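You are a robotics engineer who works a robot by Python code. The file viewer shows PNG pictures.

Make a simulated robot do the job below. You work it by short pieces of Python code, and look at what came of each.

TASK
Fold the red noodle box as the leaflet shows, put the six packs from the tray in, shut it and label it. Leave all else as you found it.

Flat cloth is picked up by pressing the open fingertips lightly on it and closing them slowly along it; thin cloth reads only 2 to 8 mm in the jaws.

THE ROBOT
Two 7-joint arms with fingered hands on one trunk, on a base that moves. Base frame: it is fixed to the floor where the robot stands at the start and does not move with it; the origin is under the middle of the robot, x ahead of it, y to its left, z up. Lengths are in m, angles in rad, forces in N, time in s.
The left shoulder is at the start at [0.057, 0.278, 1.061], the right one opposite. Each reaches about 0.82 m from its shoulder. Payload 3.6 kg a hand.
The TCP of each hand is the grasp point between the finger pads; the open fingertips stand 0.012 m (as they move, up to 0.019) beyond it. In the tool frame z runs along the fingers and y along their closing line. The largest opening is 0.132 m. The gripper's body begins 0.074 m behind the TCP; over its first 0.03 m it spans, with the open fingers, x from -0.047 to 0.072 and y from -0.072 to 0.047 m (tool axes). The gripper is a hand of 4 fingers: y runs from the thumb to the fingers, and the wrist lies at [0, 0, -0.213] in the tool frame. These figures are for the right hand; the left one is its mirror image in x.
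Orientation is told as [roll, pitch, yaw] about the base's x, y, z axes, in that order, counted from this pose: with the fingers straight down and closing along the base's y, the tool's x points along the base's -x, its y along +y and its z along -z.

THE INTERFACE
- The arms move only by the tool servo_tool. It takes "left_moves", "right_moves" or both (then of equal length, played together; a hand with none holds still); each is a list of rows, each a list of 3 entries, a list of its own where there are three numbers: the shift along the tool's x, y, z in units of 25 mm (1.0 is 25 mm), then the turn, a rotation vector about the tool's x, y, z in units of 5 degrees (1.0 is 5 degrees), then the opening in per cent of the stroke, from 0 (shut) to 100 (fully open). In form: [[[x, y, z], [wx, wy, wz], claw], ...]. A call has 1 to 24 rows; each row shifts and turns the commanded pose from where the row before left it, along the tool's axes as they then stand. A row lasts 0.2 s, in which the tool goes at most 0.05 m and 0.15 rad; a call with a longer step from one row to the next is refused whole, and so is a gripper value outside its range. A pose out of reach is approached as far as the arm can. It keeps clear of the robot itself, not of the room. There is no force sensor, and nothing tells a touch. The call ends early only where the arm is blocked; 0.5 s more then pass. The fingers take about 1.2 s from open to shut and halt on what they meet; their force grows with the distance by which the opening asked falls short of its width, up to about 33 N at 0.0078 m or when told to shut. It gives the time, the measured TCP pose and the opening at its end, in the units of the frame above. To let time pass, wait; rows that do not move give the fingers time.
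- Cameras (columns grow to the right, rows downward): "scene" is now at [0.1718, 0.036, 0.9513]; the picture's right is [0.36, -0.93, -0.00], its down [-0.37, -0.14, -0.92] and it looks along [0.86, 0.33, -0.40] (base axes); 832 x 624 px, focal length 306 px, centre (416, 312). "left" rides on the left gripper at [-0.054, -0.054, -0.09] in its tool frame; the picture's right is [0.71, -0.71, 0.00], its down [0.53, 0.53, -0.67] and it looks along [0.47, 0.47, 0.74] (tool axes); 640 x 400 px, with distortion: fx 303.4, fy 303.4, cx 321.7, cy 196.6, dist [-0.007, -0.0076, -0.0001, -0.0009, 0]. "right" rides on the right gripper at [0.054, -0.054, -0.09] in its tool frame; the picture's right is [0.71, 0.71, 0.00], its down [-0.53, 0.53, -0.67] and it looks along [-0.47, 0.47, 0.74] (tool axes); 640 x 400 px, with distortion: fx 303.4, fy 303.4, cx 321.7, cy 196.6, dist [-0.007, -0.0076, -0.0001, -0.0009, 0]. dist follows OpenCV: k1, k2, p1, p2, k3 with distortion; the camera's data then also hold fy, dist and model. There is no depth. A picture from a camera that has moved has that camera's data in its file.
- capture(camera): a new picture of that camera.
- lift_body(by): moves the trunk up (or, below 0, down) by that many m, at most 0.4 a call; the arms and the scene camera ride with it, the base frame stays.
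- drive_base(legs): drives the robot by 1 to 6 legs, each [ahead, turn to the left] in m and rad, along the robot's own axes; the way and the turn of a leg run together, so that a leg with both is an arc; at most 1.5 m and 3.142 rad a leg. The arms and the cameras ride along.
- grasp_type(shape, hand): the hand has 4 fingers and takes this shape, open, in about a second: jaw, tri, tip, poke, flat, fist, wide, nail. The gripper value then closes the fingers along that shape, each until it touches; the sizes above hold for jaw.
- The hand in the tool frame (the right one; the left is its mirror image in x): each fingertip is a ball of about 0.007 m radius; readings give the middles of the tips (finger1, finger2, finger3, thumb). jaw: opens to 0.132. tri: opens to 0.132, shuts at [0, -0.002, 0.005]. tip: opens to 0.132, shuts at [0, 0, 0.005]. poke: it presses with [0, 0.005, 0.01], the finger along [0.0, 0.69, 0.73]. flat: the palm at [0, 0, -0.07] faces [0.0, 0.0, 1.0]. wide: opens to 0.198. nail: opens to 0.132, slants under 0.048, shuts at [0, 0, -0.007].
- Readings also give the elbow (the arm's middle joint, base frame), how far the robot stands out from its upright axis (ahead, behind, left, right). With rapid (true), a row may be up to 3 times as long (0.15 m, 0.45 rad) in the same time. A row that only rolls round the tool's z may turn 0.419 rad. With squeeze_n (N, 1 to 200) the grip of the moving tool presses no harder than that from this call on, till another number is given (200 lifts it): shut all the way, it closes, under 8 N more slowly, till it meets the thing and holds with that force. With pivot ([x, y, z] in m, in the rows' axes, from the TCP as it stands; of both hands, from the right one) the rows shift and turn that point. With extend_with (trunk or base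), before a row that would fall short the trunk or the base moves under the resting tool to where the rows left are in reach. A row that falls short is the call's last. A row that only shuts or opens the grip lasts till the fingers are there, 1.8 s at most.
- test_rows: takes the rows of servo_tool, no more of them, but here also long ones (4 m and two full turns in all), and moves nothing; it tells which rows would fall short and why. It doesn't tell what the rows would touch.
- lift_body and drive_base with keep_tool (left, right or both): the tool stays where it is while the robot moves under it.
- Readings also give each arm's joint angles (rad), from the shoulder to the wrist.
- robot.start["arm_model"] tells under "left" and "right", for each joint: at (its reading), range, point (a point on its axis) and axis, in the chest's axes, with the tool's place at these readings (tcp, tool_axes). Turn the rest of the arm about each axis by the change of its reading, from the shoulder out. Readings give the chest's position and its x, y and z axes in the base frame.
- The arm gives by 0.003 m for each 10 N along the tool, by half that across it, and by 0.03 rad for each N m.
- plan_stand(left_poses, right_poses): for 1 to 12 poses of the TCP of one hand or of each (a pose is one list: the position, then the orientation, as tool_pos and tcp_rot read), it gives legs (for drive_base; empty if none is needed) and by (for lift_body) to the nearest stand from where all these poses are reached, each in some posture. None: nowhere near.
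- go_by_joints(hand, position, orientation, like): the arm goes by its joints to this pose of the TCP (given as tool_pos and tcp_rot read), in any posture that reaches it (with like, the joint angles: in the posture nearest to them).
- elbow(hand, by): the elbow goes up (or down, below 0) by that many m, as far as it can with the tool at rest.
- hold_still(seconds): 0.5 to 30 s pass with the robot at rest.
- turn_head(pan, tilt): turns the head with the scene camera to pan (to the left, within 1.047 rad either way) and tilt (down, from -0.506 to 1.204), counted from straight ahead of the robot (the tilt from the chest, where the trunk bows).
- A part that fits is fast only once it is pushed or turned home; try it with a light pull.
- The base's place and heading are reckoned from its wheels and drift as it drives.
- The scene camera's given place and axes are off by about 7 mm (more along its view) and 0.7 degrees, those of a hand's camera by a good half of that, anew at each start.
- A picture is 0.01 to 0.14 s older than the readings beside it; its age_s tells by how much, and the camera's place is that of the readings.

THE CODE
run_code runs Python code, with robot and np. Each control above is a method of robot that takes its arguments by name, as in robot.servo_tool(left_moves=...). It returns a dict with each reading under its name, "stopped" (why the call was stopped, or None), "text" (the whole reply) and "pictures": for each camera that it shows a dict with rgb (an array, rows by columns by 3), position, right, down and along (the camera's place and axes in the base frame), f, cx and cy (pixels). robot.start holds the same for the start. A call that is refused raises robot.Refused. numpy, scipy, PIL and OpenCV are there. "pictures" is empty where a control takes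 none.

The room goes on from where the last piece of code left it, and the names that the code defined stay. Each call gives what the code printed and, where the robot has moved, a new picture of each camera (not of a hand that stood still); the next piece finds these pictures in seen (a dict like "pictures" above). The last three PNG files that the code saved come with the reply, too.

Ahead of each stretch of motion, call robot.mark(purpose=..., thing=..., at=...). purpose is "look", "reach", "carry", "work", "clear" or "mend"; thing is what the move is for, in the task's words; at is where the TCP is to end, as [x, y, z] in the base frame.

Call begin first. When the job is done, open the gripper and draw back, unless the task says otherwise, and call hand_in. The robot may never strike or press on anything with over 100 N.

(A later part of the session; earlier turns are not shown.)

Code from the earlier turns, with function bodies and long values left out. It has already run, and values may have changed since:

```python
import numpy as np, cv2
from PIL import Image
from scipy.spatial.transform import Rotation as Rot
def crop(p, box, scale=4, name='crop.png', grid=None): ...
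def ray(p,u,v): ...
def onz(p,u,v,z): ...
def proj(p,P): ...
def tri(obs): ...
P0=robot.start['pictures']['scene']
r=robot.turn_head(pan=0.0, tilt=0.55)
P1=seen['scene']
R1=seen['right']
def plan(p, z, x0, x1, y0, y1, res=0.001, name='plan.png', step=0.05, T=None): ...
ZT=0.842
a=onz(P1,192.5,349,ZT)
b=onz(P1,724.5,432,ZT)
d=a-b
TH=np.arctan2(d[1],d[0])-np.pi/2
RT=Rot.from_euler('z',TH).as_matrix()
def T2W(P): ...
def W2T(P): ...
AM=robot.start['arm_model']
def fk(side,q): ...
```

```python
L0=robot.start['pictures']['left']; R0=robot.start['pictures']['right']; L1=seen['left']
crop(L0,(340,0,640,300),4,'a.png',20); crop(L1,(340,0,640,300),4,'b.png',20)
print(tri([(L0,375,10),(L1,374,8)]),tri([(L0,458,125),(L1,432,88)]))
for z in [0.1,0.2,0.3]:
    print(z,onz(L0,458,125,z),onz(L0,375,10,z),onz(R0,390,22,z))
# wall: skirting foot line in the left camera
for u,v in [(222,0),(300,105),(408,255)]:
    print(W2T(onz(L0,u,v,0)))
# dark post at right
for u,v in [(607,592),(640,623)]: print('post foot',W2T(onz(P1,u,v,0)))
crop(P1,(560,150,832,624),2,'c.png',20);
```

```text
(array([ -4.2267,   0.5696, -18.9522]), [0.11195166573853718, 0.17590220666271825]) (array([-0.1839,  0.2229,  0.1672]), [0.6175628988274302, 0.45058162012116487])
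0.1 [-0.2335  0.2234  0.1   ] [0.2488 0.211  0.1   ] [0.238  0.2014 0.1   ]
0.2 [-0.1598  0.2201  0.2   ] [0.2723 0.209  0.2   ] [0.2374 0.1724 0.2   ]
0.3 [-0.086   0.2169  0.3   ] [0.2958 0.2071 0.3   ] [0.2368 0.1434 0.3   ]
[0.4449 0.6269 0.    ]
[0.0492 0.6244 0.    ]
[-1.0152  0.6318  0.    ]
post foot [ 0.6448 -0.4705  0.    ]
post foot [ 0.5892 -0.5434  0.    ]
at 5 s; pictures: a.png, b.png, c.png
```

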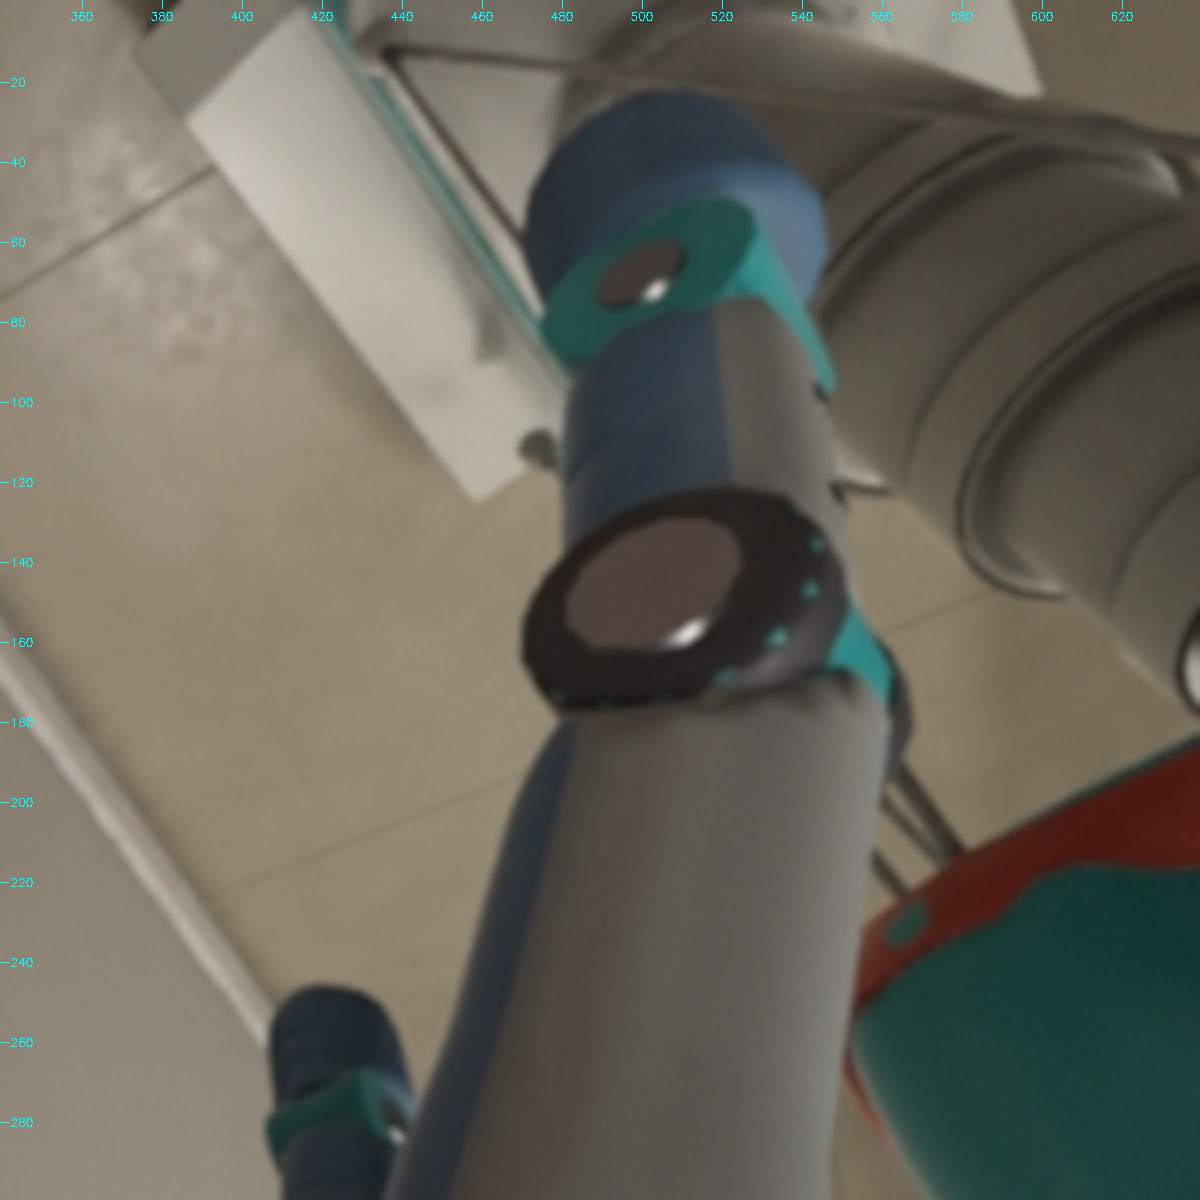

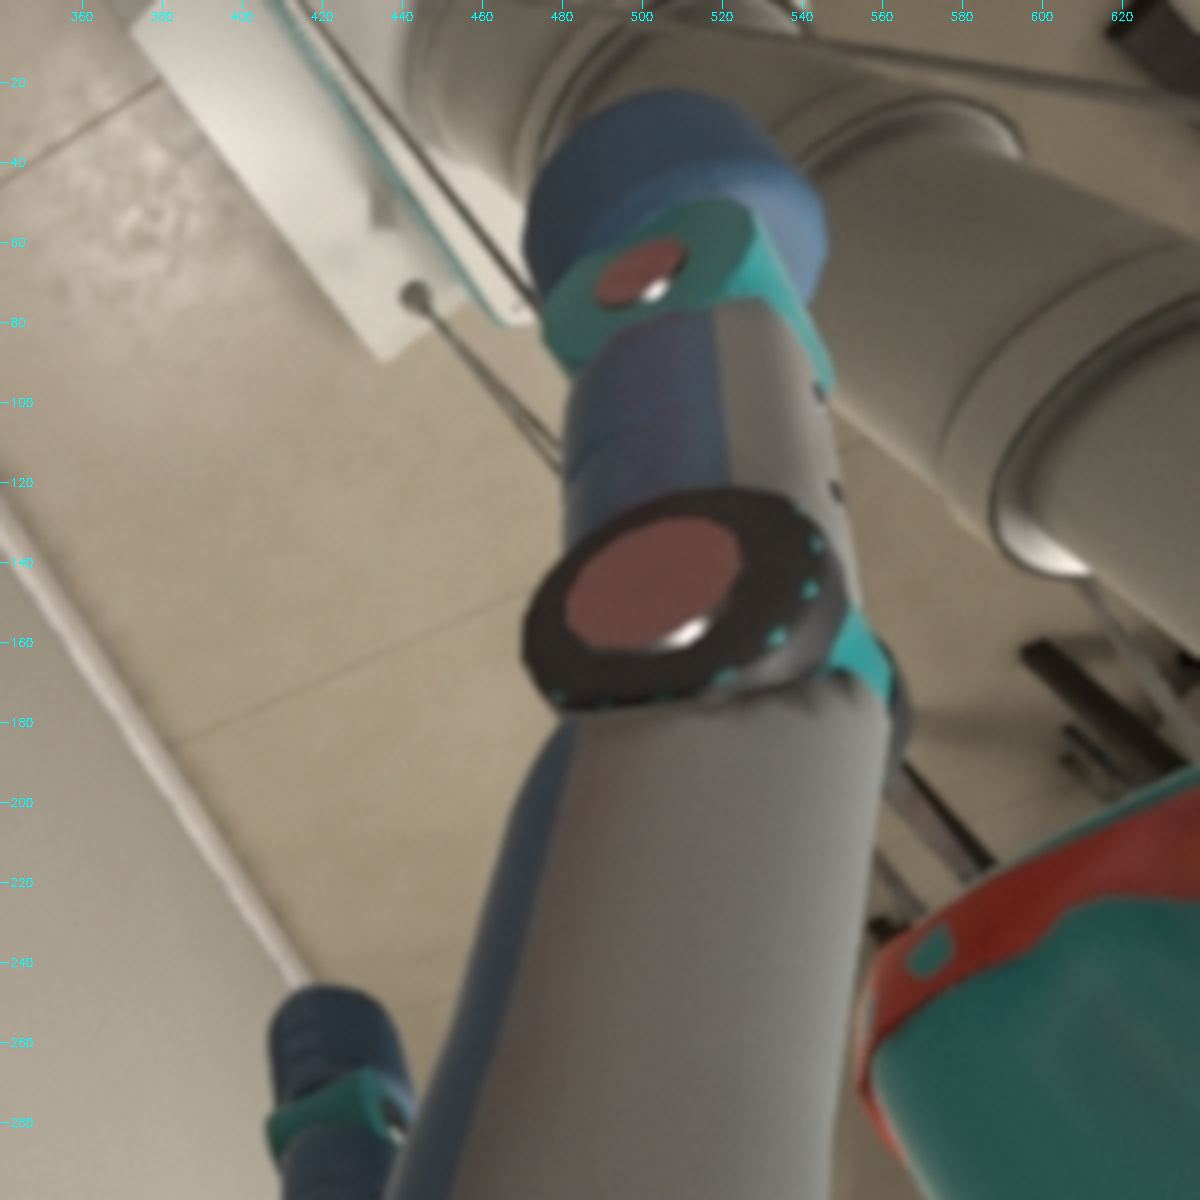

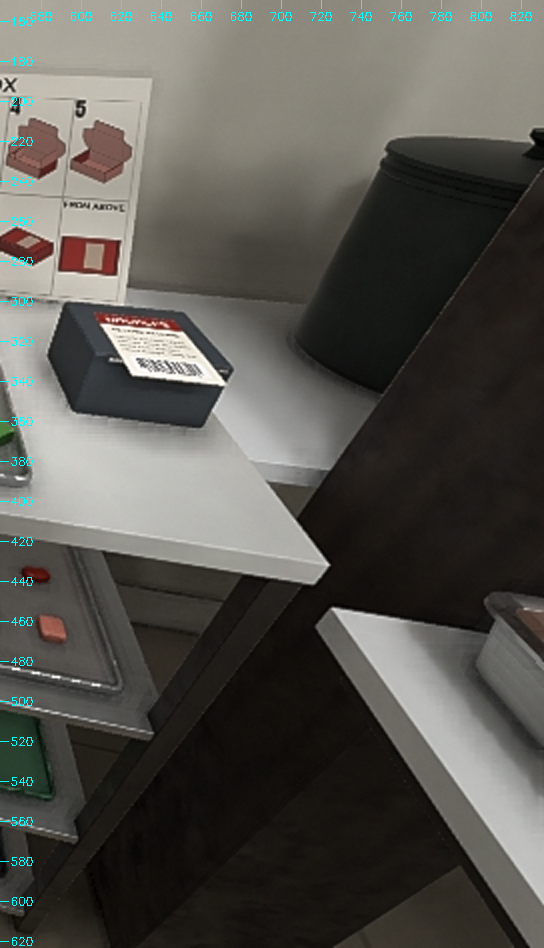

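```python
R_HOME=np.diag([-1.,1.,-1.])
def rpy2R(rpy): return Rot.from_euler('xyz',rpy).as_matrix()@R_HOME
def R2rpy(R): return Rot.from_matrix(R@R_HOME.T).as_euler('xyz')
UP=np.array([0,0,1.])
def Rz(d): return Rot.from_euler('z',d,degrees=True).as_matrix()
def Rx(d): return Rot.from_euler('x',d,degrees=True).as_matrix()
def Ry(d): return Rot.from_euler('y',d,degrees=True).as_matrix()
def ori(hdeg,tilt):
    "tool y's horizontal heading hdeg (T frame, 90 = +y), tool z tilted by 'tilt' toward that heading"
    h=np.array([np.cos(np.radians(hdeg)),np.sin(np.radians(hdeg)),0]); t=np.radians(tilt)
    z=np.sin(t)*h-np.cos(t)*UP; y=np.cos(t)*h+np.sin(t)*UP
    return np.stack([np.cross(y,z),y,z],1)
def poseW(p,R): return [float(v) for v in list(T2W(p))+list(R2rpy(RT@R))]
RP=[([0.81,0.20,0.85],ori(65,30)),([0.62,0.22,0.96],Ry(-50)@ori(65,30)),([0.475,0.26,0.83],ori(45,30)),([0.55,0.26,0.89],ori(45,20)),([0.60,0.225,0.88],ori(45,0)),([0.69,0.17,0.88],ori(90,35)),([0.55,0.17,0.83],ori(20,35))]
LP=[([0.69,0.342,0.855],ori(90,0)),([0.54,0.342,0.85],ori(90,0)),([0.60,0.342,0.855],Ry(-25)@ori(90,0))]
res=robot.plan_stand(left_poses=[poseW(*a) for a in LP],right_poses=[poseW(*a) for a in RP]); print(res['text'])
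for a in RP: print(robot.plan_stand(right_poses=[poseW(*a)])['text'])
```

```text
legs: [[0.0, 0.321], [0.2372, 0.0], [0.0, -0.321]]
by: -0.4
legs: [[0.0, 0.464], [0.3354, 0.0], [0.0, -0.464]]
by: -0.2
legs: [[0.0, 0.785], [0.1061, 0.0], [0.0, -0.785]]
by: -0.1
legs: [[0.0, 0.785], [0.1061, 0.0], [0.0, -0.785]]
by: -0.2
legs: [[0.0, 0.785], [0.1061, 0.0], [0.0, -0.524]]
by: -0.1
legs: [[0.0, 0.588], [0.2704, 0.0], [0.0, -0.588]]
by: -0.1
legs: [[0.0, 0.321], [0.2372, 0.0], [0.0, -0.321]]
by: -0.1
legs: [[0.075, 0.0]]
by: -0.2
at 5 s; pictures: scene
```

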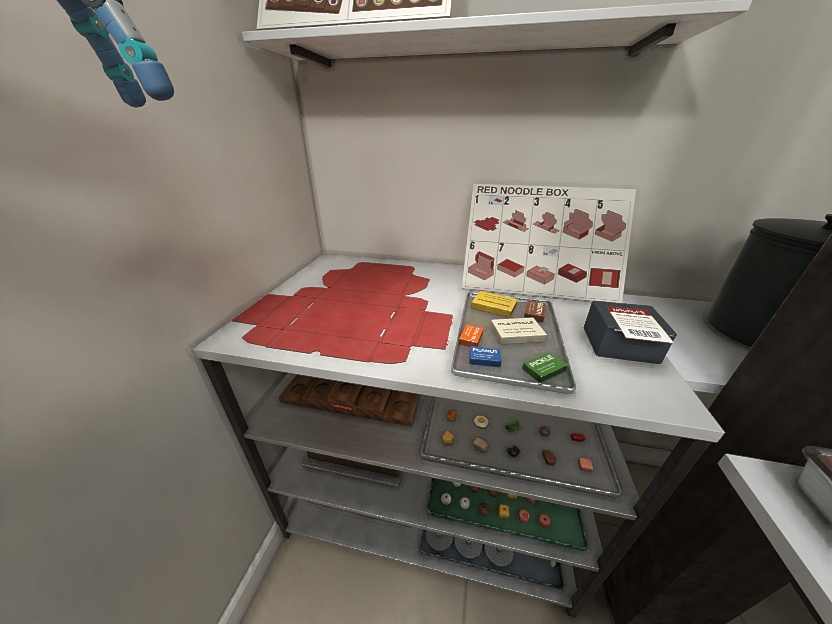

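```python
def ik(side,p,R,q0,iters=60,elbow_goal=None):
    rng=np.array(AM[side]['range']); q=np.array(q0,float)
    for it in range(iters):
        pp,RR,pts,axs=fk(side,q)
        e=np.r_[p-pp,0.3*Rot.from_matrix(R@RR.T).as_rotvec()]
        if np.linalg.norm(e)<2e-4 and (elbow_goal is None or it>25): break
        J=np.vstack([np.cross(axs,pp-pts).T,0.3*axs.T])
        Jp=J.T@np.linalg.inv(J@J.T+2e-4*np.eye(6)); dq=Jp@e
        if elbow_goal is not None and it<25:
            Je=np.cross(axs,pts[3]-pts).T; Je[:,3:]=0
            dq+=(np.eye(7)-Jp@J)@(Je.T@(elbow_goal-pts[3]))*4
        m=np.abs(dq).max(); dq*=min(1,0.3/max(m,1e-9))
        q=np.clip(q+dq,rng[:,0]+0.03,rng[:,1]-0.03)
    return q,np.linalg.norm(e),pts
def chestT(x,y,hd,z):
    bow=0.256*(1.349-z); Rb=Rot.from_euler('z',hd).as_matrix()
    return np.array([x,y,0])+Rb@np.array([0.002+0.05*(1.349-z),0,z]), Rb@Rot.from_euler('y',bow).as_matrix()
def chk(side,p,R,ch,q0,eg=None):
    c,C=ch
    q,e,pts=ik(side,C.T@(np.array(p)-c),C.T@R,q0,elbow_goal=None if eg is None else C.T@(np.array(eg)-c))
    sh=C@pts[1]+c; w=np.array(p)-0.213*R[:,2]
    return q,e,C@pts[3]+c,np.linalg.norm(sh-w)
qL=r['left_joint angles']; qR=r['right_joint angles']
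for st in [(0.22,0.12,0.21,1.22)]:
    ch=chestT(*st)
    for p,R in RP+[([0.88,0.0,0.86],ori(90,0)),([0.65,0.28,0.86],ori(90,0))]:
        q,e,el,d=chk('right',p,R,ch,qR); print('R',p,'err %.3f d %.3f'%(e,d),q.round(2),el.round(2))
    for p,R in LP+[([0.69,0.37,0.88],ori(-90,35)),([0.6,0.32,0.88],ori(45,0))]:
        for eg in [None,[0.3,0.38,0.8],[0.3,0.38,1.6]]:
            q,e,el,d=chk('left',p,R,ch,qL,eg); print('L',p,'err %.3f d %.3f'%(e,d),q.round(2),el.round(2))
```

```text
R [0.81, 0.2, 0.85] err 0.000 d 0.543 [ 1.05  0.38 -1.06  1.09  1.14 -0.92 -0.11] [ 0.6  -0.13  1.09]
R [0.62, 0.22, 0.96] err 0.000 d 0.350 [ 1.22  0.36 -1.7   2.1  -0.1  -1.66  0.97] [ 0.61 -0.11  1.12]
R [0.475, 0.26, 0.83] err 0.000 d 0.401 [ 1.1   0.1  -1.67  1.88  0.43 -1.44  1.57] [ 0.57 -0.04  1.06]
R [0.55, 0.26, 0.89] err 0.000 d 0.417 [ 1.28  0.23 -1.47  1.81  0.87 -1.38  1.32] [ 0.61 -0.06  1.13]
R [0.6, 0.225, 0.88] err 0.000 d 0.481 [ 1.32  0.25 -1.4   1.49  1.29 -1.43  0.93] [ 0.61 -0.06  1.14]
R [0.69, 0.17, 0.88] err 0.000 d 0.451 [ 0.88  0.63 -1.02  1.65  1.25 -0.99 -0.36] [ 0.58 -0.22  1.07]
R [0.55, 0.17, 0.83] err 0.000 d 0.371 [ 1.    0.32 -1.64  2.01  0.28 -1.64  1.83] [ 0.58 -0.12  1.05]
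R [0.88, 0.0, 0.86] err 0.000 d 0.596 [ 1.24  0.4  -1.09  0.5   1.31 -1.36 -1.06] [ 0.62 -0.11  1.14]
R [0.65, 0.28, 0.86] err 0.000 d 0.557 [ 1.34  0.02 -1.34  0.98  1.29 -1.39 -0.14] [0.58 0.01 1.13]
L [0.69, 0.342, 0.855] err 0.000 d 0.514 [ 1.11  0.47 -1.15  1.3  -1.97  1.47 -0.79] [0.47 0.52 1.11]
L [0.69, 0.342, 0.855] err 0.000 d 0.517 [ 0.75  0.04 -0.31  1.28 -2.83  1.9  -1.25] [0.42 0.42 1.  ]
L [0.69, 0.342, 0.855] err 0.000 d 0.516 [ 1.87  0.24 -2.53  1.28 -0.52  0.6  -1.12] [0.52 0.41 1.29]
L [0.54, 0.342, 0.85] err 0.000 d 0.379 [ 0.91  0.72 -1.2   1.98 -2.08  1.54 -0.4 ] [0.4  0.6  1.08]
L [0.54, 0.342, 0.85] err 0.005 d 0.383 [ 0.49  0.39 -0.67  1.96 -2.49  1.98 -0.79] [0.33 0.52 0.97]
L [0.54, 0.342, 0.85] err 0.000 d 0.384 [ 2.01  0.32 -2.54  1.96 -1.51  0.27 -0.05] [0.51 0.42 1.34]
L [0.6, 0.342, 0.855] err 0.000 d 0.360 [ 0.86  0.74 -1.24  2.06 -2.56  1.39 -0.3 ] [0.39 0.6  1.07]
L [0.6, 0.342, 0.855] err 0.000 d 0.364 [ 0.41  0.43 -0.71  2.04 -2.83  1.65 -0.83] [0.31 0.53 0.96]
L [0.6, 0.342, 0.855] err 0.002 d 0.365 [ 1.97  0.31 -2.54  2.04 -2.7   0.6   1.09] [0.51 0.42 1.33]
L [0.69, 0.37, 0.88] err 0.000 d 0.523 [ 0.97  0.69 -0.99  1.24 -1.39  1.22  1.87] [0.42 0.59 1.1 ]
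L [0.69, 0.37, 0.88] err 0.000 d 0.525 [ 0.71  0.09  0.11  1.22 -2.43  1.89  1.64] [0.41 0.45 1.  ]
L [0.69, 0.37, 0.88] err 0.000 d 0.524 [ 1.65  0.63 -2.32  1.23  0.03  0.74  1.19] [0.49 0.54 1.26]
L [0.6, 0.32, 0.88] err 0.000 d 0.425 [ 1.06  0.61 -1.18  1.77 -1.97  1.56 -1.26] [0.45 0.56 1.11]
L [0.6, 0.32, 0.88] err 0.005 d 0.429 [ 0.68  0.31 -0.66  1.76 -2.44  1.98 -1.58] [0.39 0.5  1.  ]
L [0.6, 0.32, 0.88] err 0.000 d 0.429 [ 2.07  0.27 -2.52  1.75 -0.76  0.36 -1.53] [0.5  0.4  1.35]
at 5 s; pictures: none, as the robot has not moved
```

```python
robot.mark(purpose="reach", thing="red noodle box", at=[0.2855,-0.05,1.363])
r=robot.grasp_type(shape="poke",hand="right"); print(r['text'])
```

```text
clock: 7.0
left_tool_pos: [0.4188, 0.2486, 1.2675]
left_tcp_rot: [0.001, 0.002, 0.0]
left_opening: 0.1316
left_shape: jaw
left_fingertips: [[-0.073, -0.0003, 0.0048], [-0.0007, 0.0734, 0.0045], [0.0727, -0.0002, 0.0056], [0.0005, -0.073, 0.0051]]
left_joint angles: [1.302, 1.052, -0.799, 1.897, -1.431, 1.916, -0.436]
left_elbow: [0.2782, 0.4796, 1.3806]
right_tool_pos: [0.2855, -0.0496, 1.3628]
right_tcp_rot: [-0.001, 0.002, 0.001]
right_opening: 0.0
right_shape: poke
right_fingertips: [[0.0169, 0.0001, -0.024], [-0.0001, 0.0176, -0.025], [-0.0168, 0.0008, -0.0238], [0.0009, 0.0015, 0.0042]]
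right_joint angles: [1.772, 0.579, -0.836, 1.929, 2.019, -1.911, 0.288]
right_elbow: [0.3364, -0.3141, 1.4696]
trunk travel left (down, up): [-0.625, 0.051]
robot x, y, heading: [-0.0021, 0.001, -0.003]
stands out: [0.5, 0.26, 0.553, 0.38]
chest position: [0.0022, 0.0009, 1.349]
chest axes: [[1.0, 0.0, -0.0016], [0.0, 1.0, 0.0], [0.0016, 0.0, 1.0]]
head pan, tilt: [-0.002, 0.548]
at 7 s; pictures: scene, right
```

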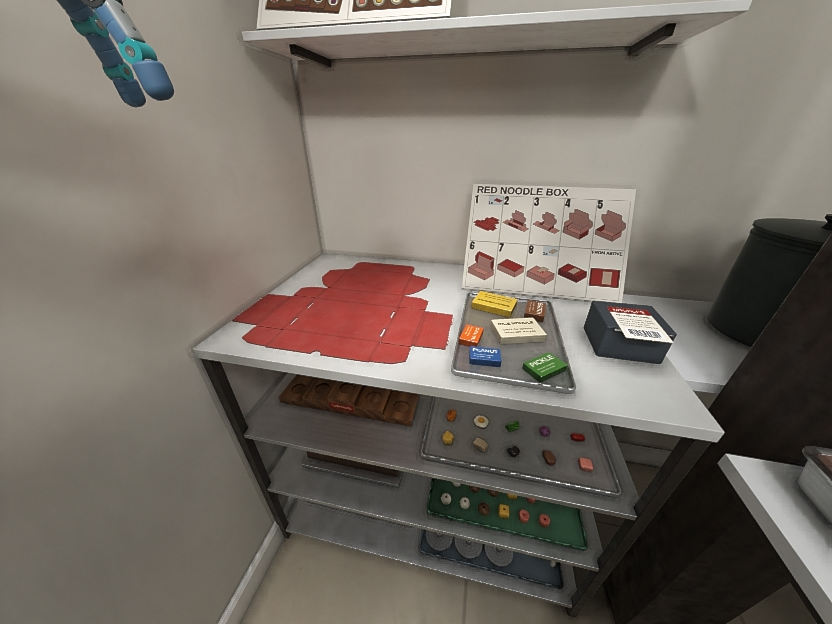

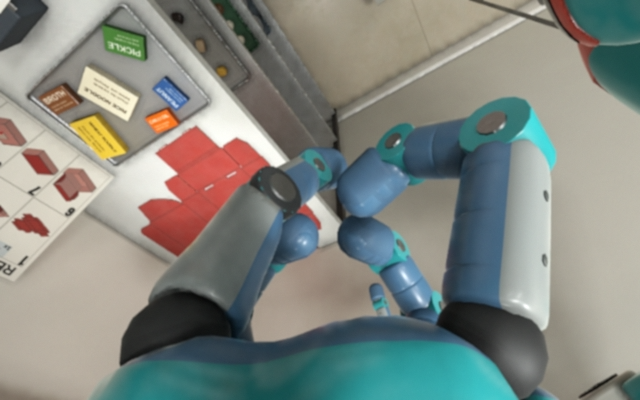

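```python
R2=seen['right']
def pose(rr,side): return np.array(rr[side+'_tool_pos']), rpy2R(rr[side+'_tcp_rot'])
def toolray(pic,tp,u,v):
    p,R=tp; o,d=ray(pic,u,v); return R.T@(o-p),R.T@d
tp=pose(r,'right')
for name,pic in [('poke',R2),('jaw',R1)]:
    pts={'poke':[('th knuckle',274,187,0,0.009),('th distal',319,163,0,0.008),('f1 knuckle',492,123,1,-0.009),('f1 distal',393,141,1,-0.008)],
         'jaw':[('th knuckle',143,115,0,0.009),('th distal',150,39,0,0.008),('f1 knuckle',516,116,1,-0.009),('f1 distal',506,41,1,-0.008)]}[name]
    for n,u,v,ax,val in pts:
        o,d=toolray(pic,tp,u,v); print(name,n,o+d*(val-o[ax])/d[ax])
print(toolray(R2,tp,321.7,196.6))
tl=pose(robot.start,'left')
for n,u,v,ax,val in [('th knuckle',347,97,0,0.009),('th distal',360,135,0,0.008),('th tip',370,157,0,0),('th base',320,46,0,0),('cam',384,28,2,-0.1)]:
    o,d=toolray(P0,tl,u,v); print(n,o+d*(val-o[ax])/d[ax])
crop(R2,(100,60,600,400),3,'a.png',20);
```

```text
poke th knuckle [ 0.009  -0.0282 -0.0286]
poke th distal [ 0.008  -0.011   0.0001]
poke f1 knuckle [ 0.0573 -0.009  -0.0326]
poke f1 distal [ 0.0356 -0.008  -0.0134]
jaw th knuckle [ 0.009  -0.0608 -0.0336]
jaw th distal [ 0.008  -0.0713 -0.0053]
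jaw f1 knuckle [ 0.0612 -0.009  -0.0348]
jaw f1 distal [ 0.0714 -0.008  -0.0076]
(array([ 0.0539, -0.0555, -0.0893]), array([-0.4725,  0.4721,  0.7443]))
th knuckle [ 0.009  -0.0638 -0.0416]
th distal [ 0.008  -0.0723 -0.0164]
th tip [-0.     -0.0757 -0.0015]
th base [-0.     -0.0379 -0.0776]
cam [-0.0478 -0.0691 -0.1   ]
at 7 s; pictures: a.png
```

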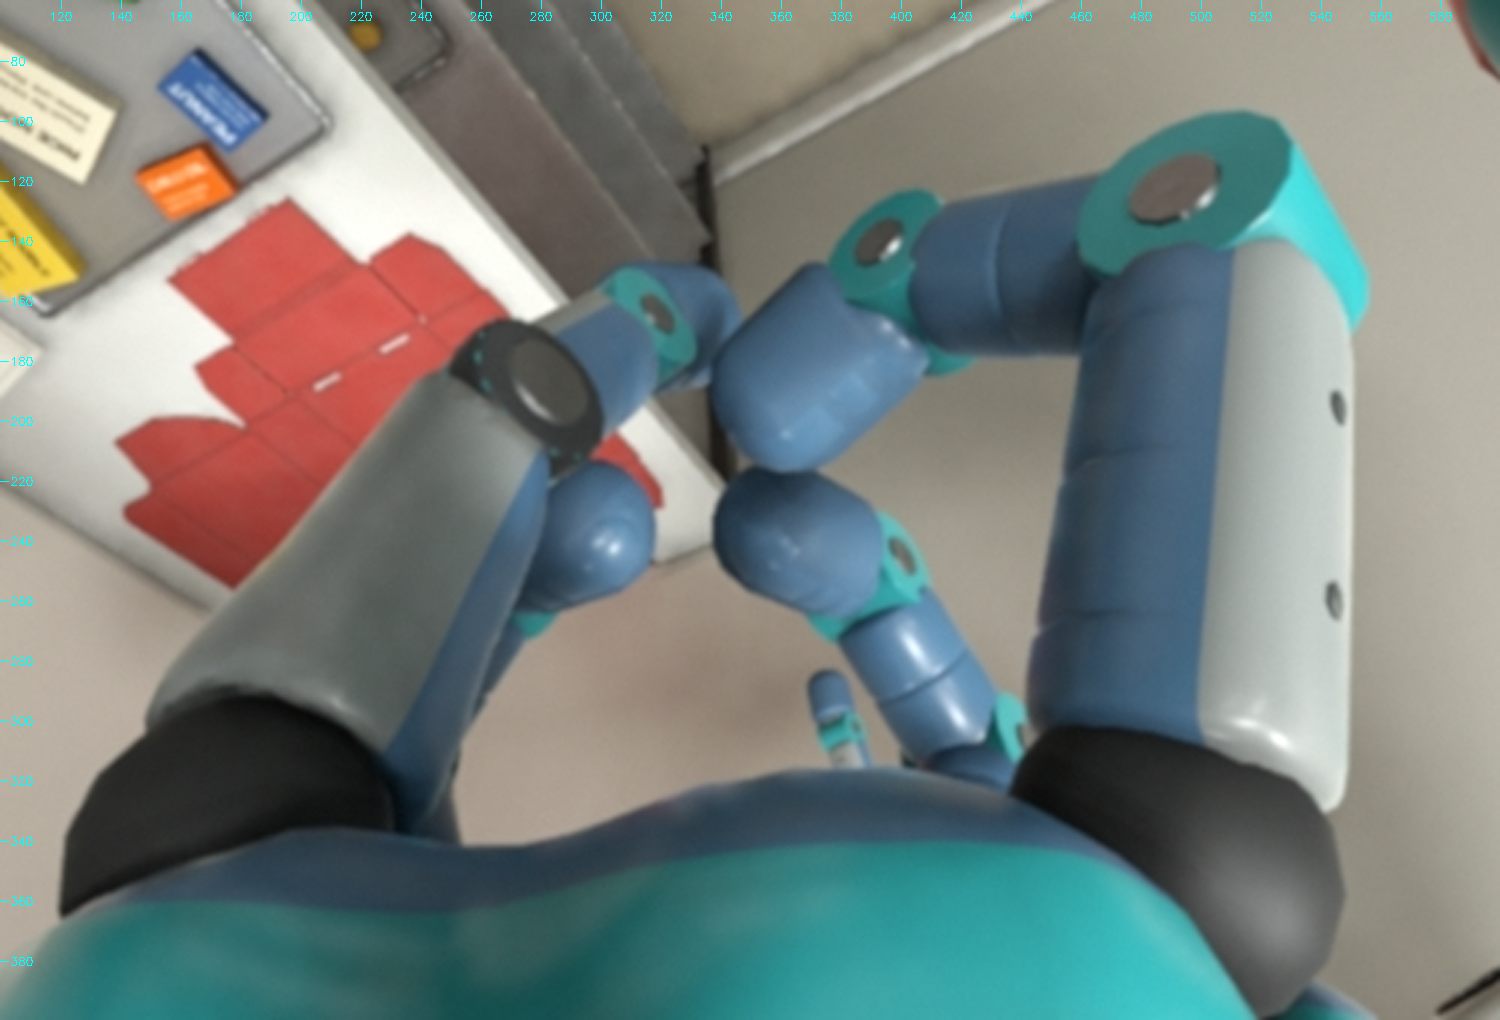

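```python
from scipy.spatial.transform import Slerp
ST={'r':r}
def chest_of(rr): return W2T(rr['chest position']), RT.T@np.array(rr['chest axes']).T
def poseT(side,rr=None):
    rr=rr or ST['r']; p,R=pose(rr,side); return W2T(p),RT.T@R
stand=(0.205,0.082,0.27,1.22)
ch=chestT(*stand)
pL=np.array([0.688,0.342,0.98]); RL=ori(225,0)
q0=np.array(r['left_joint angles']); q0[6]=1.5
for eg in [[0.45,0.47,1.33],[0.45,0.42,1.36]]:
    q,e,el,d=chk('left',pL,RL,ch,q0,eg); print(q.round(2),e,el,d)
    for p,R in [([0.688,0.342,0.855],RL),([0.534,0.342,0.85],RL),([0.6,0.342,0.855],Ry(-30)@RL)]:
        q2,e,el,d=chk('left',p,R,ch,q); print('   ',q2.round(2),round(e,4),el,round(d,3))
q,e,el,d=chk('left',pL,RL,ch,q0,[0.45,0.44,1.35]); qLh=q
c0,C0=chest_of(r)
for s_ in np.linspace(0,1,7):
    qq=(1-s_)*np.array(r['left_joint angles'])+s_*q; p,R,pts,_=fk('left',qq); print(C0@p+c0,C0@pts[3]+c0)
# right arm: finger2 down, pointing left
def oriZY(z,y):
    z=np.array(z,float); z/=np.linalg.norm(z); y=np.array(y,float); y-=z*(y@z); y/=np.linalg.norm(y); return np.stack([np.cross(y,z),y,z],1)
for nm,yy in [('f2 down',[0,0,-1]),('f3 down',[1,0,0]),('f1 down',[-1,0,0]),('th down',[0,0,1])]:
    R=oriZY([0,0.97,-0.25],yy); q=np.array(r['right_joint angles'])
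    out=[]
    for a in [0,40,80,115]:
        p=np.array([0.676,0,0.845])+Ry(-a)@np.array([0.13,0.22,0.04]); RR=Ry(-a)@R
        q,e,el,d=chk('right',p,RR,ch,q); print(nm,a,q.round(2),round(e,4),el.round(2),round(d,3))
```

```text
[ 1.68  0.61 -1.7   1.3  -1.3   1.24  1.48] 3.0157883429966653e-07 [0.4581 0.4955 1.2787] 0.5129253366073919
    [ 1.48  0.46 -1.77  1.13 -1.4   1.07  1.44] 0.0 [0.4675 0.4742 1.2008] 0.538
    [ 1.53  0.74 -1.93  1.9  -1.74  0.92  2.01] 0.0 [0.431  0.5458 1.2408] 0.398
    [ 1.43  0.77 -1.93  2.   -2.57  0.94  2.53] 0.0001 [0.4191 0.5599 1.2147] 0.373
[ 1.77  0.59 -1.86  1.3  -1.16  1.14  1.44] 4.131477344682324e-07 [0.46   0.4822 1.3029] 0.5131651867650291
    [ 1.56  0.43 -1.93  1.13 -1.25  0.98  1.41] 0.0 [0.4736 0.4624 1.2207] 0.539
    [ 1.7   0.65 -2.15  1.89 -1.64  0.72  2.05] 0.0 [0.4487 0.5132 1.2802] 0.399
    [ 1.57  0.71 -2.09  2.   -2.59  0.86  2.7 ] 0.0 [0.4368 0.5373 1.2453] 0.374
[0.3571 0.3324 1.2687] [0.1709 0.5296 1.3802]
[0.3785 0.2967 1.2425] [0.1938 0.51   1.3854]
[0.3983 0.2664 1.2154] [0.2143 0.4884 1.3924]
[0.4182 0.2438 1.188 ] [0.2321 0.4653 1.4011]
[0.4403 0.2304 1.1619] [0.2471 0.4409 1.4112]
[0.4663 0.227  1.1399] [0.2591 0.4155 1.4222]
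[0.4977 0.2335 1.1257] [0.268  0.3896 1.4341]
f2 down 0 [ 1.01  0.29 -1.08  0.51 -0.39  0.88 -1.91] 0.0001 [ 0.58 -0.12  1.07] 0.595
f2 down 40 [ 0.87  0.62 -1.08  1.42 -0.65  0.24 -2.21] 0.0 [ 0.58 -0.23  1.06] 0.494
f2 down 80 [ 0.71  0.66 -1.13  1.8  -1.02 -0.14 -2.62] 0.0002 [ 0.55 -0.27  1.03] 0.419
f2 down 115 [ 0.51  0.57 -1.17  1.8  -1.91 -0.28 -2.58] 0.0 [ 0.5  -0.27  0.98] 0.419
f3 down 0 [ 0.92  0.19 -0.51  0.51  2.08 -0.98 -0.19] 0.0002 [ 0.57 -0.11  1.05] 0.595
f3 down 40 [ 0.65  0.42 -0.65  1.41  1.72 -0.52 -0.19] 0.0 [ 0.53 -0.21  1.  ] 0.495
f3 down 80 [ 0.45  0.47 -0.77  1.79  1.2  -0.23 -0.39] 0.0 [ 0.49 -0.25  0.97] 0.421
f3 down 115 [ 0.43  0.53 -1.07  1.8   0.98  0.19 -0.82] 0.0 [ 0.48 -0.27  0.97] 0.42
f1 down 0 [ 1.27  0.28 -2.18  0.51  0.92  0.95 -0.7 ] 0.0 [ 0.6  -0.1   1.11] 0.595
f1 down 40 [ 1.24  0.69 -1.68  1.42  1.15  0.37 -2.05] 0.0001 [ 0.63 -0.21  1.15] 0.493
f1 down 80 [ 0.56  0.57 -0.92  1.8   0.76 -0.09 -2.97] 0.0001 [ 0.52 -0.26  1.  ] 0.42
f1 down 115 [ 0.31  0.45 -0.92  1.79 -0.11  0.11 -2.97] 0.0002 [ 0.44 -0.26  0.95] 0.421
th down 0 [ 0.91  0.18 -0.48  0.51  2.05 -0.99 -1.76] 0.0001 [ 0.57 -0.11  1.04] 0.595
th down 40 [ 0.63  0.41 -0.62  1.41  1.69 -0.55 -1.76] 0.0 [ 0.53 -0.21  1.  ] 0.495
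th down 80 [ 0.44  0.45 -0.75  1.79  1.22 -0.25 -2.  ] 0.0 [ 0.48 -0.25  0.97] 0.421
th down 115 [ 0.44  0.54 -1.09  1.8   1.06  0.21 -2.45] 0.0 [ 0.48 -0.27  0.97] 0.42
at 7 s; pictures: none, as the robot has not moved
```

```python
stand=(0.183,0.068,0.5,1.22)
ch=chestT(*stand)
RL=Ry(-28)@ori(225,0); pL=np.array([0.675,0.342,0.94])
q0=np.array(r['left_joint angles']); q0[6]=1.5
for eg in [None,[0.3,0.45,1.3],[0.3,0.45,1.0]]:
    q,e,el,d=chk('left',pL,RL,ch,q0,eg); print(q.round(2),e,el,d)
    for p,R in [([0.688,0.342,0.855],RL),([0.534,0.342,0.85],RL),([0.6,0.342,0.855],Ry(-35)@ori(225,0)),([0.6,0.4,0.855],ori(225,0)),([0.6,0.375,0.88],ori(270,0)),([0.6,0.32,0.88],ori(225,0)),([0.55,0.37,0.83],ori(0,50))]:
        q2,e,el,d=chk('left',p,R,ch,q); print('   ',q2.round(2),round(e,4),el,round(d,3))
for p,R in RP+[([0.88,0.0,0.86],ori(90,0)),([0.65,0.28,0.86],ori(90,0)),([0.68,-0.27,0.92],ori(90,0))]:
    q,e,el,d=chk('right',p,R,ch,qR); print('R',p,'err %.3f d %.3f'%(e,d),q.round(2),el.round(2))
```

```text
[ 1.2   0.38 -1.11  1.4  -2.26  1.24  1.51] 5.917891322287603e-06 [0.3336 0.5016 1.1269] 0.49595463656100075
    [ 1.12  0.27 -1.18  1.17 -2.33  1.05  1.44] 0.0 [0.3338 0.4718 1.0908] 0.533
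    [ 0.9   0.61 -1.25  1.9  -2.55  1.24  1.78] 0.0 [0.2397 0.5547 1.0651] 0.396
    [ 0.94  0.52 -1.23  1.71 -2.61  1.11  1.74] 0.0 [0.2645 0.5345 1.0642] 0.438
    [ 1.18  0.37 -1.18  1.12 -1.94  1.44  1.23] 0.0001 [0.3315 0.4972 1.1158] 0.54
    [ 1.12  0.31 -1.    1.18 -2.08  1.6   2.04] 0.0 [0.3319 0.4837 1.0997] 0.53
    [ 1.22  0.26 -1.17  1.2  -1.96  1.52  1.41] 0.0 [0.3514 0.4659 1.1194] 0.529
    [ 0.04 -0.01 -0.35  1.87 -2.83  1.02  2.97] 0.0653 [0.1053 0.3317 0.9092] 0.406
[ 1.65  0.44 -1.78  1.41 -1.85  0.78  1.79] 4.2147822160841015e-07 [0.3624 0.4925 1.254 ] 0.49527930325005565
    [ 1.5   0.3  -1.83  1.17 -1.91  0.67  1.74] 0.0 [0.3725 0.4662 1.1909] 0.533
    [ 1.48  0.6  -1.92  1.9  -2.47  0.86  2.36] 0.0 [0.3227 0.5449 1.2118] 0.396
    [ 1.46  0.53 -1.87  1.71 -2.53  0.79  2.34] 0.0 [0.335  0.5284 1.1985] 0.438
    [ 1.51  0.39 -1.81  1.12 -1.37  1.05  1.26] 0.0 [0.3618 0.4906 1.2051] 0.539
    [ 1.53  0.4  -1.73  1.19 -1.43  1.13  2.13] 0.0001 [0.363  0.49   1.2128] 0.53
    [ 1.59  0.29 -1.78  1.2  -1.39  1.09  1.46] 0.0 [0.3797 0.4578 1.2205] 0.528
    [ 0.04 -0.01 -0.35  1.87 -2.83  1.02  2.97] 0.0653 [0.1053 0.3317 0.9092] 0.406
[ 0.93  0.13 -0.63  1.39 -2.65  1.5   1.19] 4.6679592978516913e-07 [0.3167 0.4411 1.0432] 0.4981000572335472
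    [ 0.87  0.08 -0.69  1.16 -2.7   1.25  1.14] 0.0 [0.3103 0.4217 1.0261] 0.534
    [ 0.49  0.33 -0.76  1.89 -2.79  1.5   1.28] 0.0 [0.1856 0.4688 0.9607] 0.399
    [ 0.58  0.26 -0.75  1.69 -2.83  1.31  1.26] 0.0002 [0.219  0.4571 0.9704] 0.441
    [ 0.94  0.17 -0.64  1.11 -2.46  1.72  1.03] 0.0 [0.3158 0.4516 1.0484] 0.541
    [ 0.9   0.03 -0.44  1.17 -2.69  1.87  1.76] 0.0 [0.3195 0.4147 1.0337] 0.532
    [ 0.96  0.05 -0.67  1.19 -2.5   1.81  1.18] 0.0 [0.3302 0.4144 1.047 ] 0.53
    [ 0.04 -0.01 -0.35  1.87 -2.83  1.02  2.97] 0.0653 [0.1053 0.3317 0.9092] 0.406
R [0.81, 0.2, 0.85] err 0.000 d 0.522 [ 0.94  0.65 -0.99  1.24  1.08 -0.91  0.07] [ 0.64 -0.15  1.09]
R [0.62, 0.22, 0.96] err 0.000 d 0.348 [ 1.2   0.51 -1.66  2.11 -0.05 -1.78  1.06] [ 0.64 -0.08  1.12]
R [0.475, 0.26, 0.83] err 0.000 d 0.405 [ 1.07  0.24 -1.58  1.86  0.45 -1.48  1.66] [ 0.59 -0.03  1.07]
R [0.55, 0.26, 0.89] err 0.000 d 0.414 [ 1.22  0.41 -1.4   1.82  0.86 -1.41  1.41] [ 0.63 -0.05  1.13]
R [0.6, 0.225, 0.88] err 0.000 d 0.471 [ 1.24  0.47 -1.33  1.54  1.28 -1.43  1.03] [ 0.64 -0.06  1.14]
R [0.69, 0.17, 0.88] err 0.000 d 0.430 [ 0.76  0.85 -0.94  1.75  1.19 -0.92 -0.18] [ 0.62 -0.23  1.08]
R [0.55, 0.17, 0.83] err 0.000 d 0.371 [ 0.97  0.45 -1.57  2.01  0.33 -1.69  1.97] [ 0.61 -0.1   1.06]
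R [0.88, 0.0, 0.86] err 0.000 d 0.568 [ 1.05  0.79 -1.01  0.88  1.32 -1.38 -0.82] [ 0.65 -0.17  1.13]
R [0.65, 0.28, 0.86] err 0.000 d 0.547 [ 1.26  0.26 -1.27  1.06  1.28 -1.4  -0.04] [ 0.61 -0.    1.13]
R [0.68, -0.27, 0.92] err 0.000 d 0.360 [ 0.31  1.94 -0.9   2.06  1.65 -0.87 -0.74] [ 0.51 -0.42  1.32]
at 7 s; pictures: none, as the robot has not moved
```

```python
def tiltR(R,hdeg,t):
    "tilt R so that tool z leans by t degrees toward heading hdeg"
    ax=np.array([np.sin(np.radians(hdeg)),-np.cos(np.radians(hdeg)),0])
    return Rot.from_rotvec(ax*np.radians(t)).as_matrix()@R
print(tiltR(ori(90,0),0,30)[:,2])
LPs=[([0.675,0.342,0.94],tiltR(ori(225,0),0,20)),([0.688,0.342,0.855],tiltR(ori(225,0),0,15)),([0.534,0.342,0.85],tiltR(ori(225,0),0,10)),([0.6,0.342,0.855],tiltR(ori(225,0),0,33)),([0.6,0.4,0.855],ori(225,0)),([0.6,0.375,0.88],ori(270,0)),([0.57,0.41,0.875],tiltR(ori(235,0),-35,50)),([0.58,0.3,1.0],tiltR(ori(225,0),-45,40)),([0.6,0.32,0.88],ori(225,0))]
for q0 in [[1.75,0.4,-2.0,1.4,-1.6,0.7,1.8],[1.75,0.4,-2.0,1.4,1.54,-0.7,-1.34],[0.9,0.1,-0.6,1.4,0.5,-1.5,-1.9]]:
    q=np.array(q0); print()
    for p,R in LPs:
        q,e,el,d=chk('left',p,R,ch,q); print('   ',q.round(2),round(e,4),el,round(d,3))
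```

```text
[ 0.5    0.    -0.866]

    [ 1.76  0.36 -1.91  1.26 -1.45  0.76  1.55] 0.0001 [0.3766 0.4614 1.2768] 0.52
    [ 1.55  0.16 -1.89  0.87 -1.36  0.82  1.3 ] 0.0001 [0.3895 0.4235 1.1945] 0.569
    [ 1.74  0.43 -2.13  1.68 -1.69  0.64  1.95] 0.0001 [0.3647 0.4856 1.2734] 0.444
    [ 1.63  0.45 -2.08  1.69 -2.48  0.66  2.52] 0.0 [0.3581 0.5002 1.2407] 0.443
    [ 1.66  0.33 -2.09  1.12 -1.07  0.89  1.19] 0.0002 [0.3758 0.4678 1.2382] 0.54
    [ 1.78  0.29 -2.18  1.18 -0.93  0.85  1.99] 0.0 [0.3834 0.4468 1.2709] 0.531
    [ 1.73  0.6  -2.54  1.66 -1.34 -0.51  1.62] 0.0002 [0.3273 0.5378 1.2778] 0.447
    [ 1.88  0.73 -2.04  1.87 -1.4   0.18  1.66] 0.0002 [0.3064 0.5395 1.3424] 0.404
    [ 1.74  0.24 -2.03  1.2  -1.11  0.92  1.39] 0.0002 [0.3894 0.4333 1.2562] 0.529

    [ 1.76  0.36 -1.91  1.26  1.69 -0.76 -1.59] 0.0001 [0.3766 0.4614 1.2768] 0.52
    [ 1.55  0.16 -1.89  0.87  1.78 -0.82 -1.84] 0.0001 [0.3895 0.4235 1.1945] 0.569
    [ 1.74  0.43 -2.13  1.68  1.45 -0.64 -1.19] 0.0001 [0.3647 0.4856 1.2734] 0.444
    [ 1.63  0.45 -2.08  1.69  0.67 -0.66 -0.63] 0.0 [0.3581 0.5002 1.2406] 0.443
    [ 1.66  0.33 -2.09  1.12  2.07 -0.89 -1.95] 0.0002 [0.3758 0.4678 1.2382] 0.54
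    [ 1.78  0.29 -2.18  1.18  2.21 -0.85 -1.15] 0.0 [0.3834 0.4468 1.2709] 0.531
    [ 1.73  0.6  -2.54  1.66  1.8   0.51 -1.53] 0.0002 [0.3274 0.5377 1.2778] 0.447
    [ 1.88  0.73 -2.05  1.87  1.74 -0.18 -1.48] 0.0002 [0.3064 0.5394 1.3425] 0.404
    [ 1.74  0.24 -2.03  1.2   2.03 -0.92 -1.75] 0.0002 [0.3894 0.4333 1.2563] 0.529

    [ 1.02  0.09 -0.61  1.25  0.56 -1.59 -1.99] 0.0001 [0.337  0.4306 1.0647] 0.522
    [ 1.05 -0.01 -0.64  0.86  0.56 -1.37 -2.09] 0.0 [0.3491 0.3988 1.0679] 0.57
    [ 0.65  0.23 -0.71  1.67  0.54 -1.76 -1.9 ] 0.0 [0.242  0.4557 0.9834] 0.446
    [ 0.59  0.24 -0.73  1.68  0.33 -1.35 -1.9 ] 0.0 [0.2245 0.4544 0.9721] 0.445
    [ 0.95  0.18 -0.65  1.11  0.69 -1.71 -2.11] 0.0 [0.316  0.4527 1.0494] 0.541
    [ 0.92  0.07 -0.51  1.17  0.54 -1.84 -1.34] 0.0 [0.3201 0.4257 1.0393] 0.532
    [ 0.41  0.41 -0.37  1.66  1.04 -1.11 -2.23] 0.0 [0.1514 0.492  0.9624] 0.449
    [ 0.74  0.31 -0.49  1.85  0.97 -1.52 -1.83] 0.0002 [0.254  0.4888 1.012 ] 0.408
    [ 1.04  0.13 -0.84  1.19  0.84 -1.73 -1.86] 0.0 [0.3365 0.4373 1.0679] 0.53
at 7 s; pictures: none, as the robot has not moved
```

```python
RL=tiltR(ori(225,0),-15,20); pL=np.array([0.66,0.342,0.98])
q,e,el,d=chk('left',pL,RL,ch,[1.02,0.09,-0.61,1.25,-2.58,1.59,1.15]); print(q,e,el)
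c0,C0=chest_of(r)
for s_ in np.linspace(0,1,7):
    qq=(1-s_)*np.array(r['left_joint angles'])+s_*q; p,R,pts,_=fk('left',qq); print(C0@p+c0,C0@pts[3]+c0)
p,R,pts,_=fk('left',q); pw=T2W(C0@p+c0); Rw=RT@C0@R
robot.mark(purpose="reach", thing="red noodle box", at=[float(v) for v in T2W(pL)])
r=robot.grasp_type(shape="wide",hand="right")
r=robot.grasp_type(shape="wide",hand="left")
r=robot.go_by_joints(hand="left",position=[float(v) for v in pw],orientation=[float(v) for v in R2rpy(Rw)],like=[float(v) for v in q])
ST['r']=r; print(r['text'])
```

```text
[ 1.0216  0.129  -0.5236  1.3535 -2.4838  1.6947  1.1548] 4.807915807504631e-05 [0.3351 0.4428 1.0694]
[0.3571 0.3324 1.2687] [0.1709 0.5296 1.3802]
[0.4044 0.3022 1.2507] [0.2002 0.5041 1.3502]
[0.4457 0.2698 1.231 ] [0.2234 0.4738 1.3189]
[0.4801 0.2361 1.2089] [0.2399 0.4393 1.2878]
[0.5071 0.2015 1.184 ] [0.2498 0.4011 1.2582]
[0.5259 0.1661 1.1562] [0.253  0.3602 1.2312]
[0.5357 0.1292 1.1261] [0.2499 0.3171 1.208 ]
clock: 12.1
left_tool_pos: [0.5507, 0.0134, 1.1253]
left_tcp_rot: [-0.208, 0.31, 1.815]
left_opening: 0.1967
left_shape: wide
left_fingertips: [[-0.102, -0.0004, -0.0155], [0.0006, 0.102, -0.0148], [0.1019, -0.0002, -0.0149], [-0.0006, -0.1048, -0.0189]]
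left_joint angles: [1.038, 0.159, -0.559, 1.354, -2.436, 1.677, 1.175]
left_elbow: [0.3127, 0.2665, 1.2112]
right_tool_pos: [0.2855, -0.0497, 1.3628]
right_tcp_rot: [-0.001, 0.002, 0.001]
right_opening: 0.1958
right_shape: wide
right_fingertips: [[0.1043, -0.0004, -0.0177], [-0.0001, 0.1046, -0.0171], [-0.1037, -0.0004, -0.0177], [0.0001, -0.1052, -0.0181]]
right_joint angles: [1.772, 0.579, -0.836, 1.929, 2.019, -1.911, 0.288]
right_elbow: [0.3364, -0.3141, 1.4696]
trunk travel left (down, up): [-0.625, 0.051]
robot x, y, heading: [-0.0021, 0.001, -0.003]
stands out: [0.654, 0.26, 0.347, 0.38]
chest position: [0.0023, 0.0009, 1.349]
chest axes: [[1.0, -0.0001, -0.0016], [0.0001, 1.0, 0.0], [0.0016, 0.0, 1.0]]
head pan, tilt: [-0.002, 0.548]
at 12 s; pictures: scene, right, left
```

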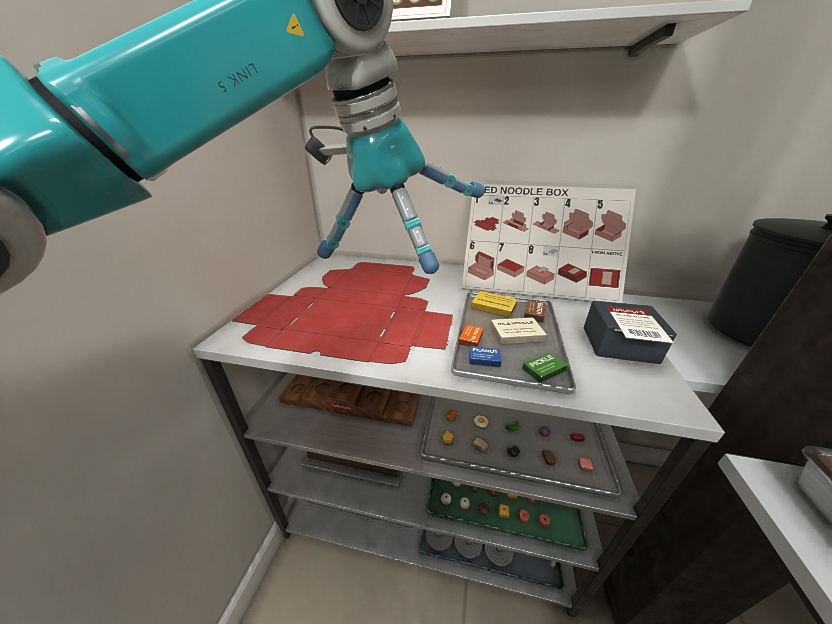

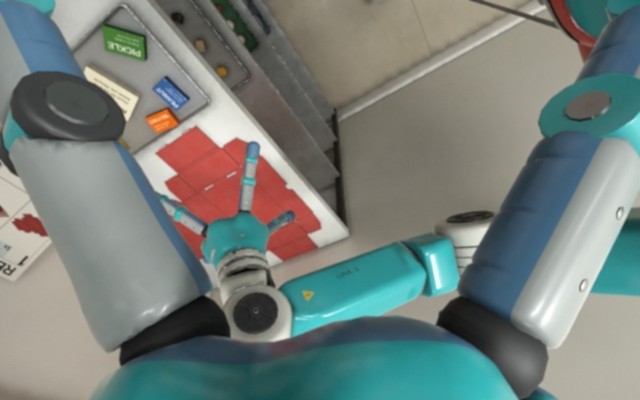

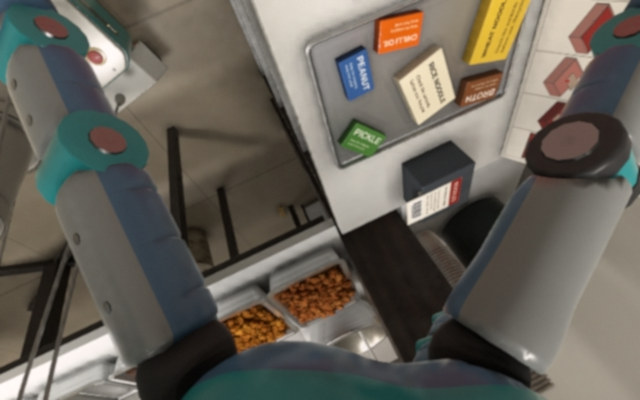

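```python
L2=seen['left']; P2=seen['scene']; R3=seen['right']
robot.mark(purpose="reach", thing="red noodle box", at=[float(v) for v in T2W([0.66,0.342,1.0])])
r=robot.drive_base(legs=[[0.196,0.288]]); print(r['stopped'], r['robot x, y, heading'])
r=robot.lift_body(by=-0.12); print(r['stopped'])
r=robot.turn_head(pan=-0.1,tilt=0.65)
ST['r']=r; print(r['text'])
print(poseT('left'),poseT('right'),W2T(r['left_elbow']),W2T(r['right_elbow']))
```

```text
None [0.1889, 0.0174, 0.294]
None
clock: 17.4
left_tool_pos: [0.7153, 0.1932, 1.0061]
left_tcp_rot: [-0.213, 0.309, 2.12]
left_opening: 0.1967
left_shape: wide
left_fingertips: [[-0.102, 0.0003, -0.0156], [-0.0001, 0.1035, -0.0167], [0.1031, 0.0007, -0.0161], [-0.0006, -0.1048, -0.0189]]
left_joint angles: [1.182, 0.339, -0.852, 1.379, -2.161, 1.499, 1.356]
left_elbow: [0.4258, 0.4036, 1.1404]
right_tool_pos: [0.4807, 0.055, 1.2422]
right_tcp_rot: [0.0, 0.001, 0.294]
right_opening: 0.1959
right_shape: wide
right_fingertips: [[0.1043, -0.0004, -0.0177], [-0.0001, 0.1046, -0.0171], [-0.1037, -0.0004, -0.0177], [0.0001, -0.1052, -0.0181]]
right_joint angles: [1.765, 0.565, -0.813, 1.934, 2.012, -1.932, 0.305]
right_elbow: [0.6035, -0.1792, 1.3426]
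trunk travel left (down, up): [-0.506, 0.17]
robot x, y, heading: [0.1889, 0.0175, 0.294]
stands out: [0.653, 0.256, 0.372, 0.378]
chest position: [0.195, 0.0196, 1.229]
chest axes: [[0.9567, 0.2909, -0.0101], [-0.2909, 0.9568, 0.0], [0.0096, 0.0029, 0.9999]]
head pan, tilt: [-0.101, 0.648]
(array([0.6581, 0.3405, 1.0061]), array([[ 0.6583, -0.6621,  0.3582],
       [-0.6886, -0.7219, -0.0688],
       [ 0.3041, -0.2014, -0.9311]])) (array([0.4581, 0.1557, 1.2422]), array([[-0.8739, -0.4861, -0.0009],
       [-0.4861,  0.8739, -0.0005],
       [ 0.001 ,  0.    , -1.    ]])) [0.3305 0.4847 1.1404] [ 0.6278 -0.0472  1.3426]
at 17 s; pictures: scene, right, left
```

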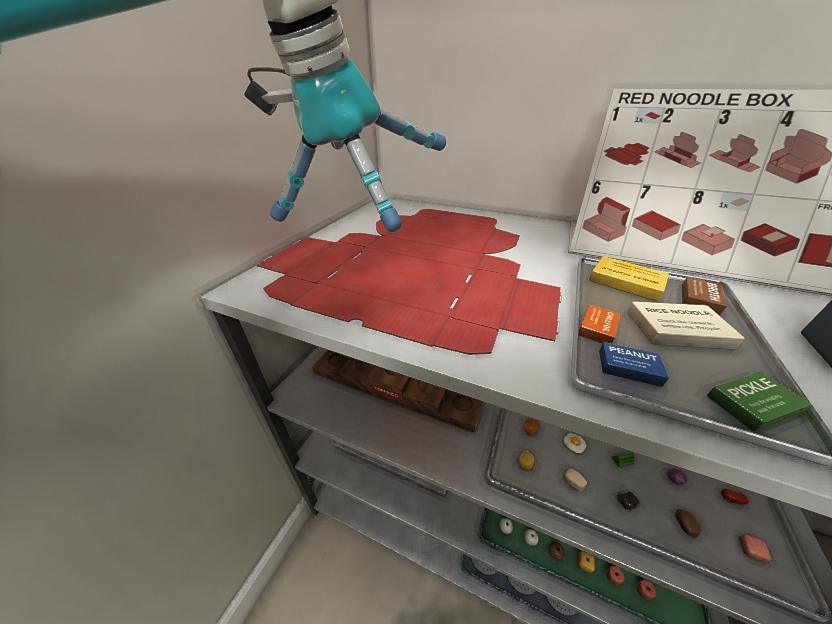

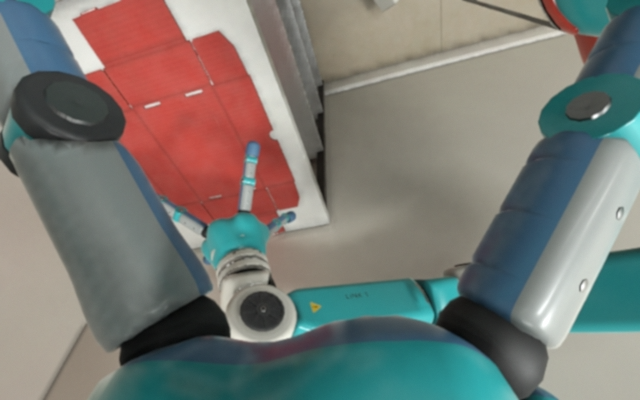

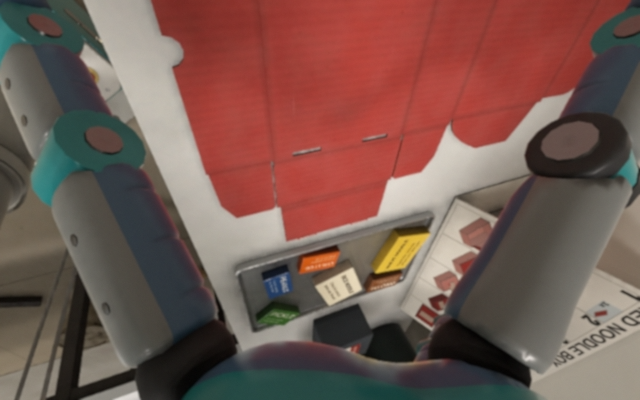

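```python
P3=seen['scene']; L3=seen['left']; R4=seen['right']; r3=r
crop(P3,(195,190,415,360),6,'a.png',10)
crop(P3,(390,195,620,400),6,'b.png',10)
crop(L3,(140,0,600,300),3,'c.png',20);
```

```text
at 17 s; pictures: a.png, b.png, c.png
```

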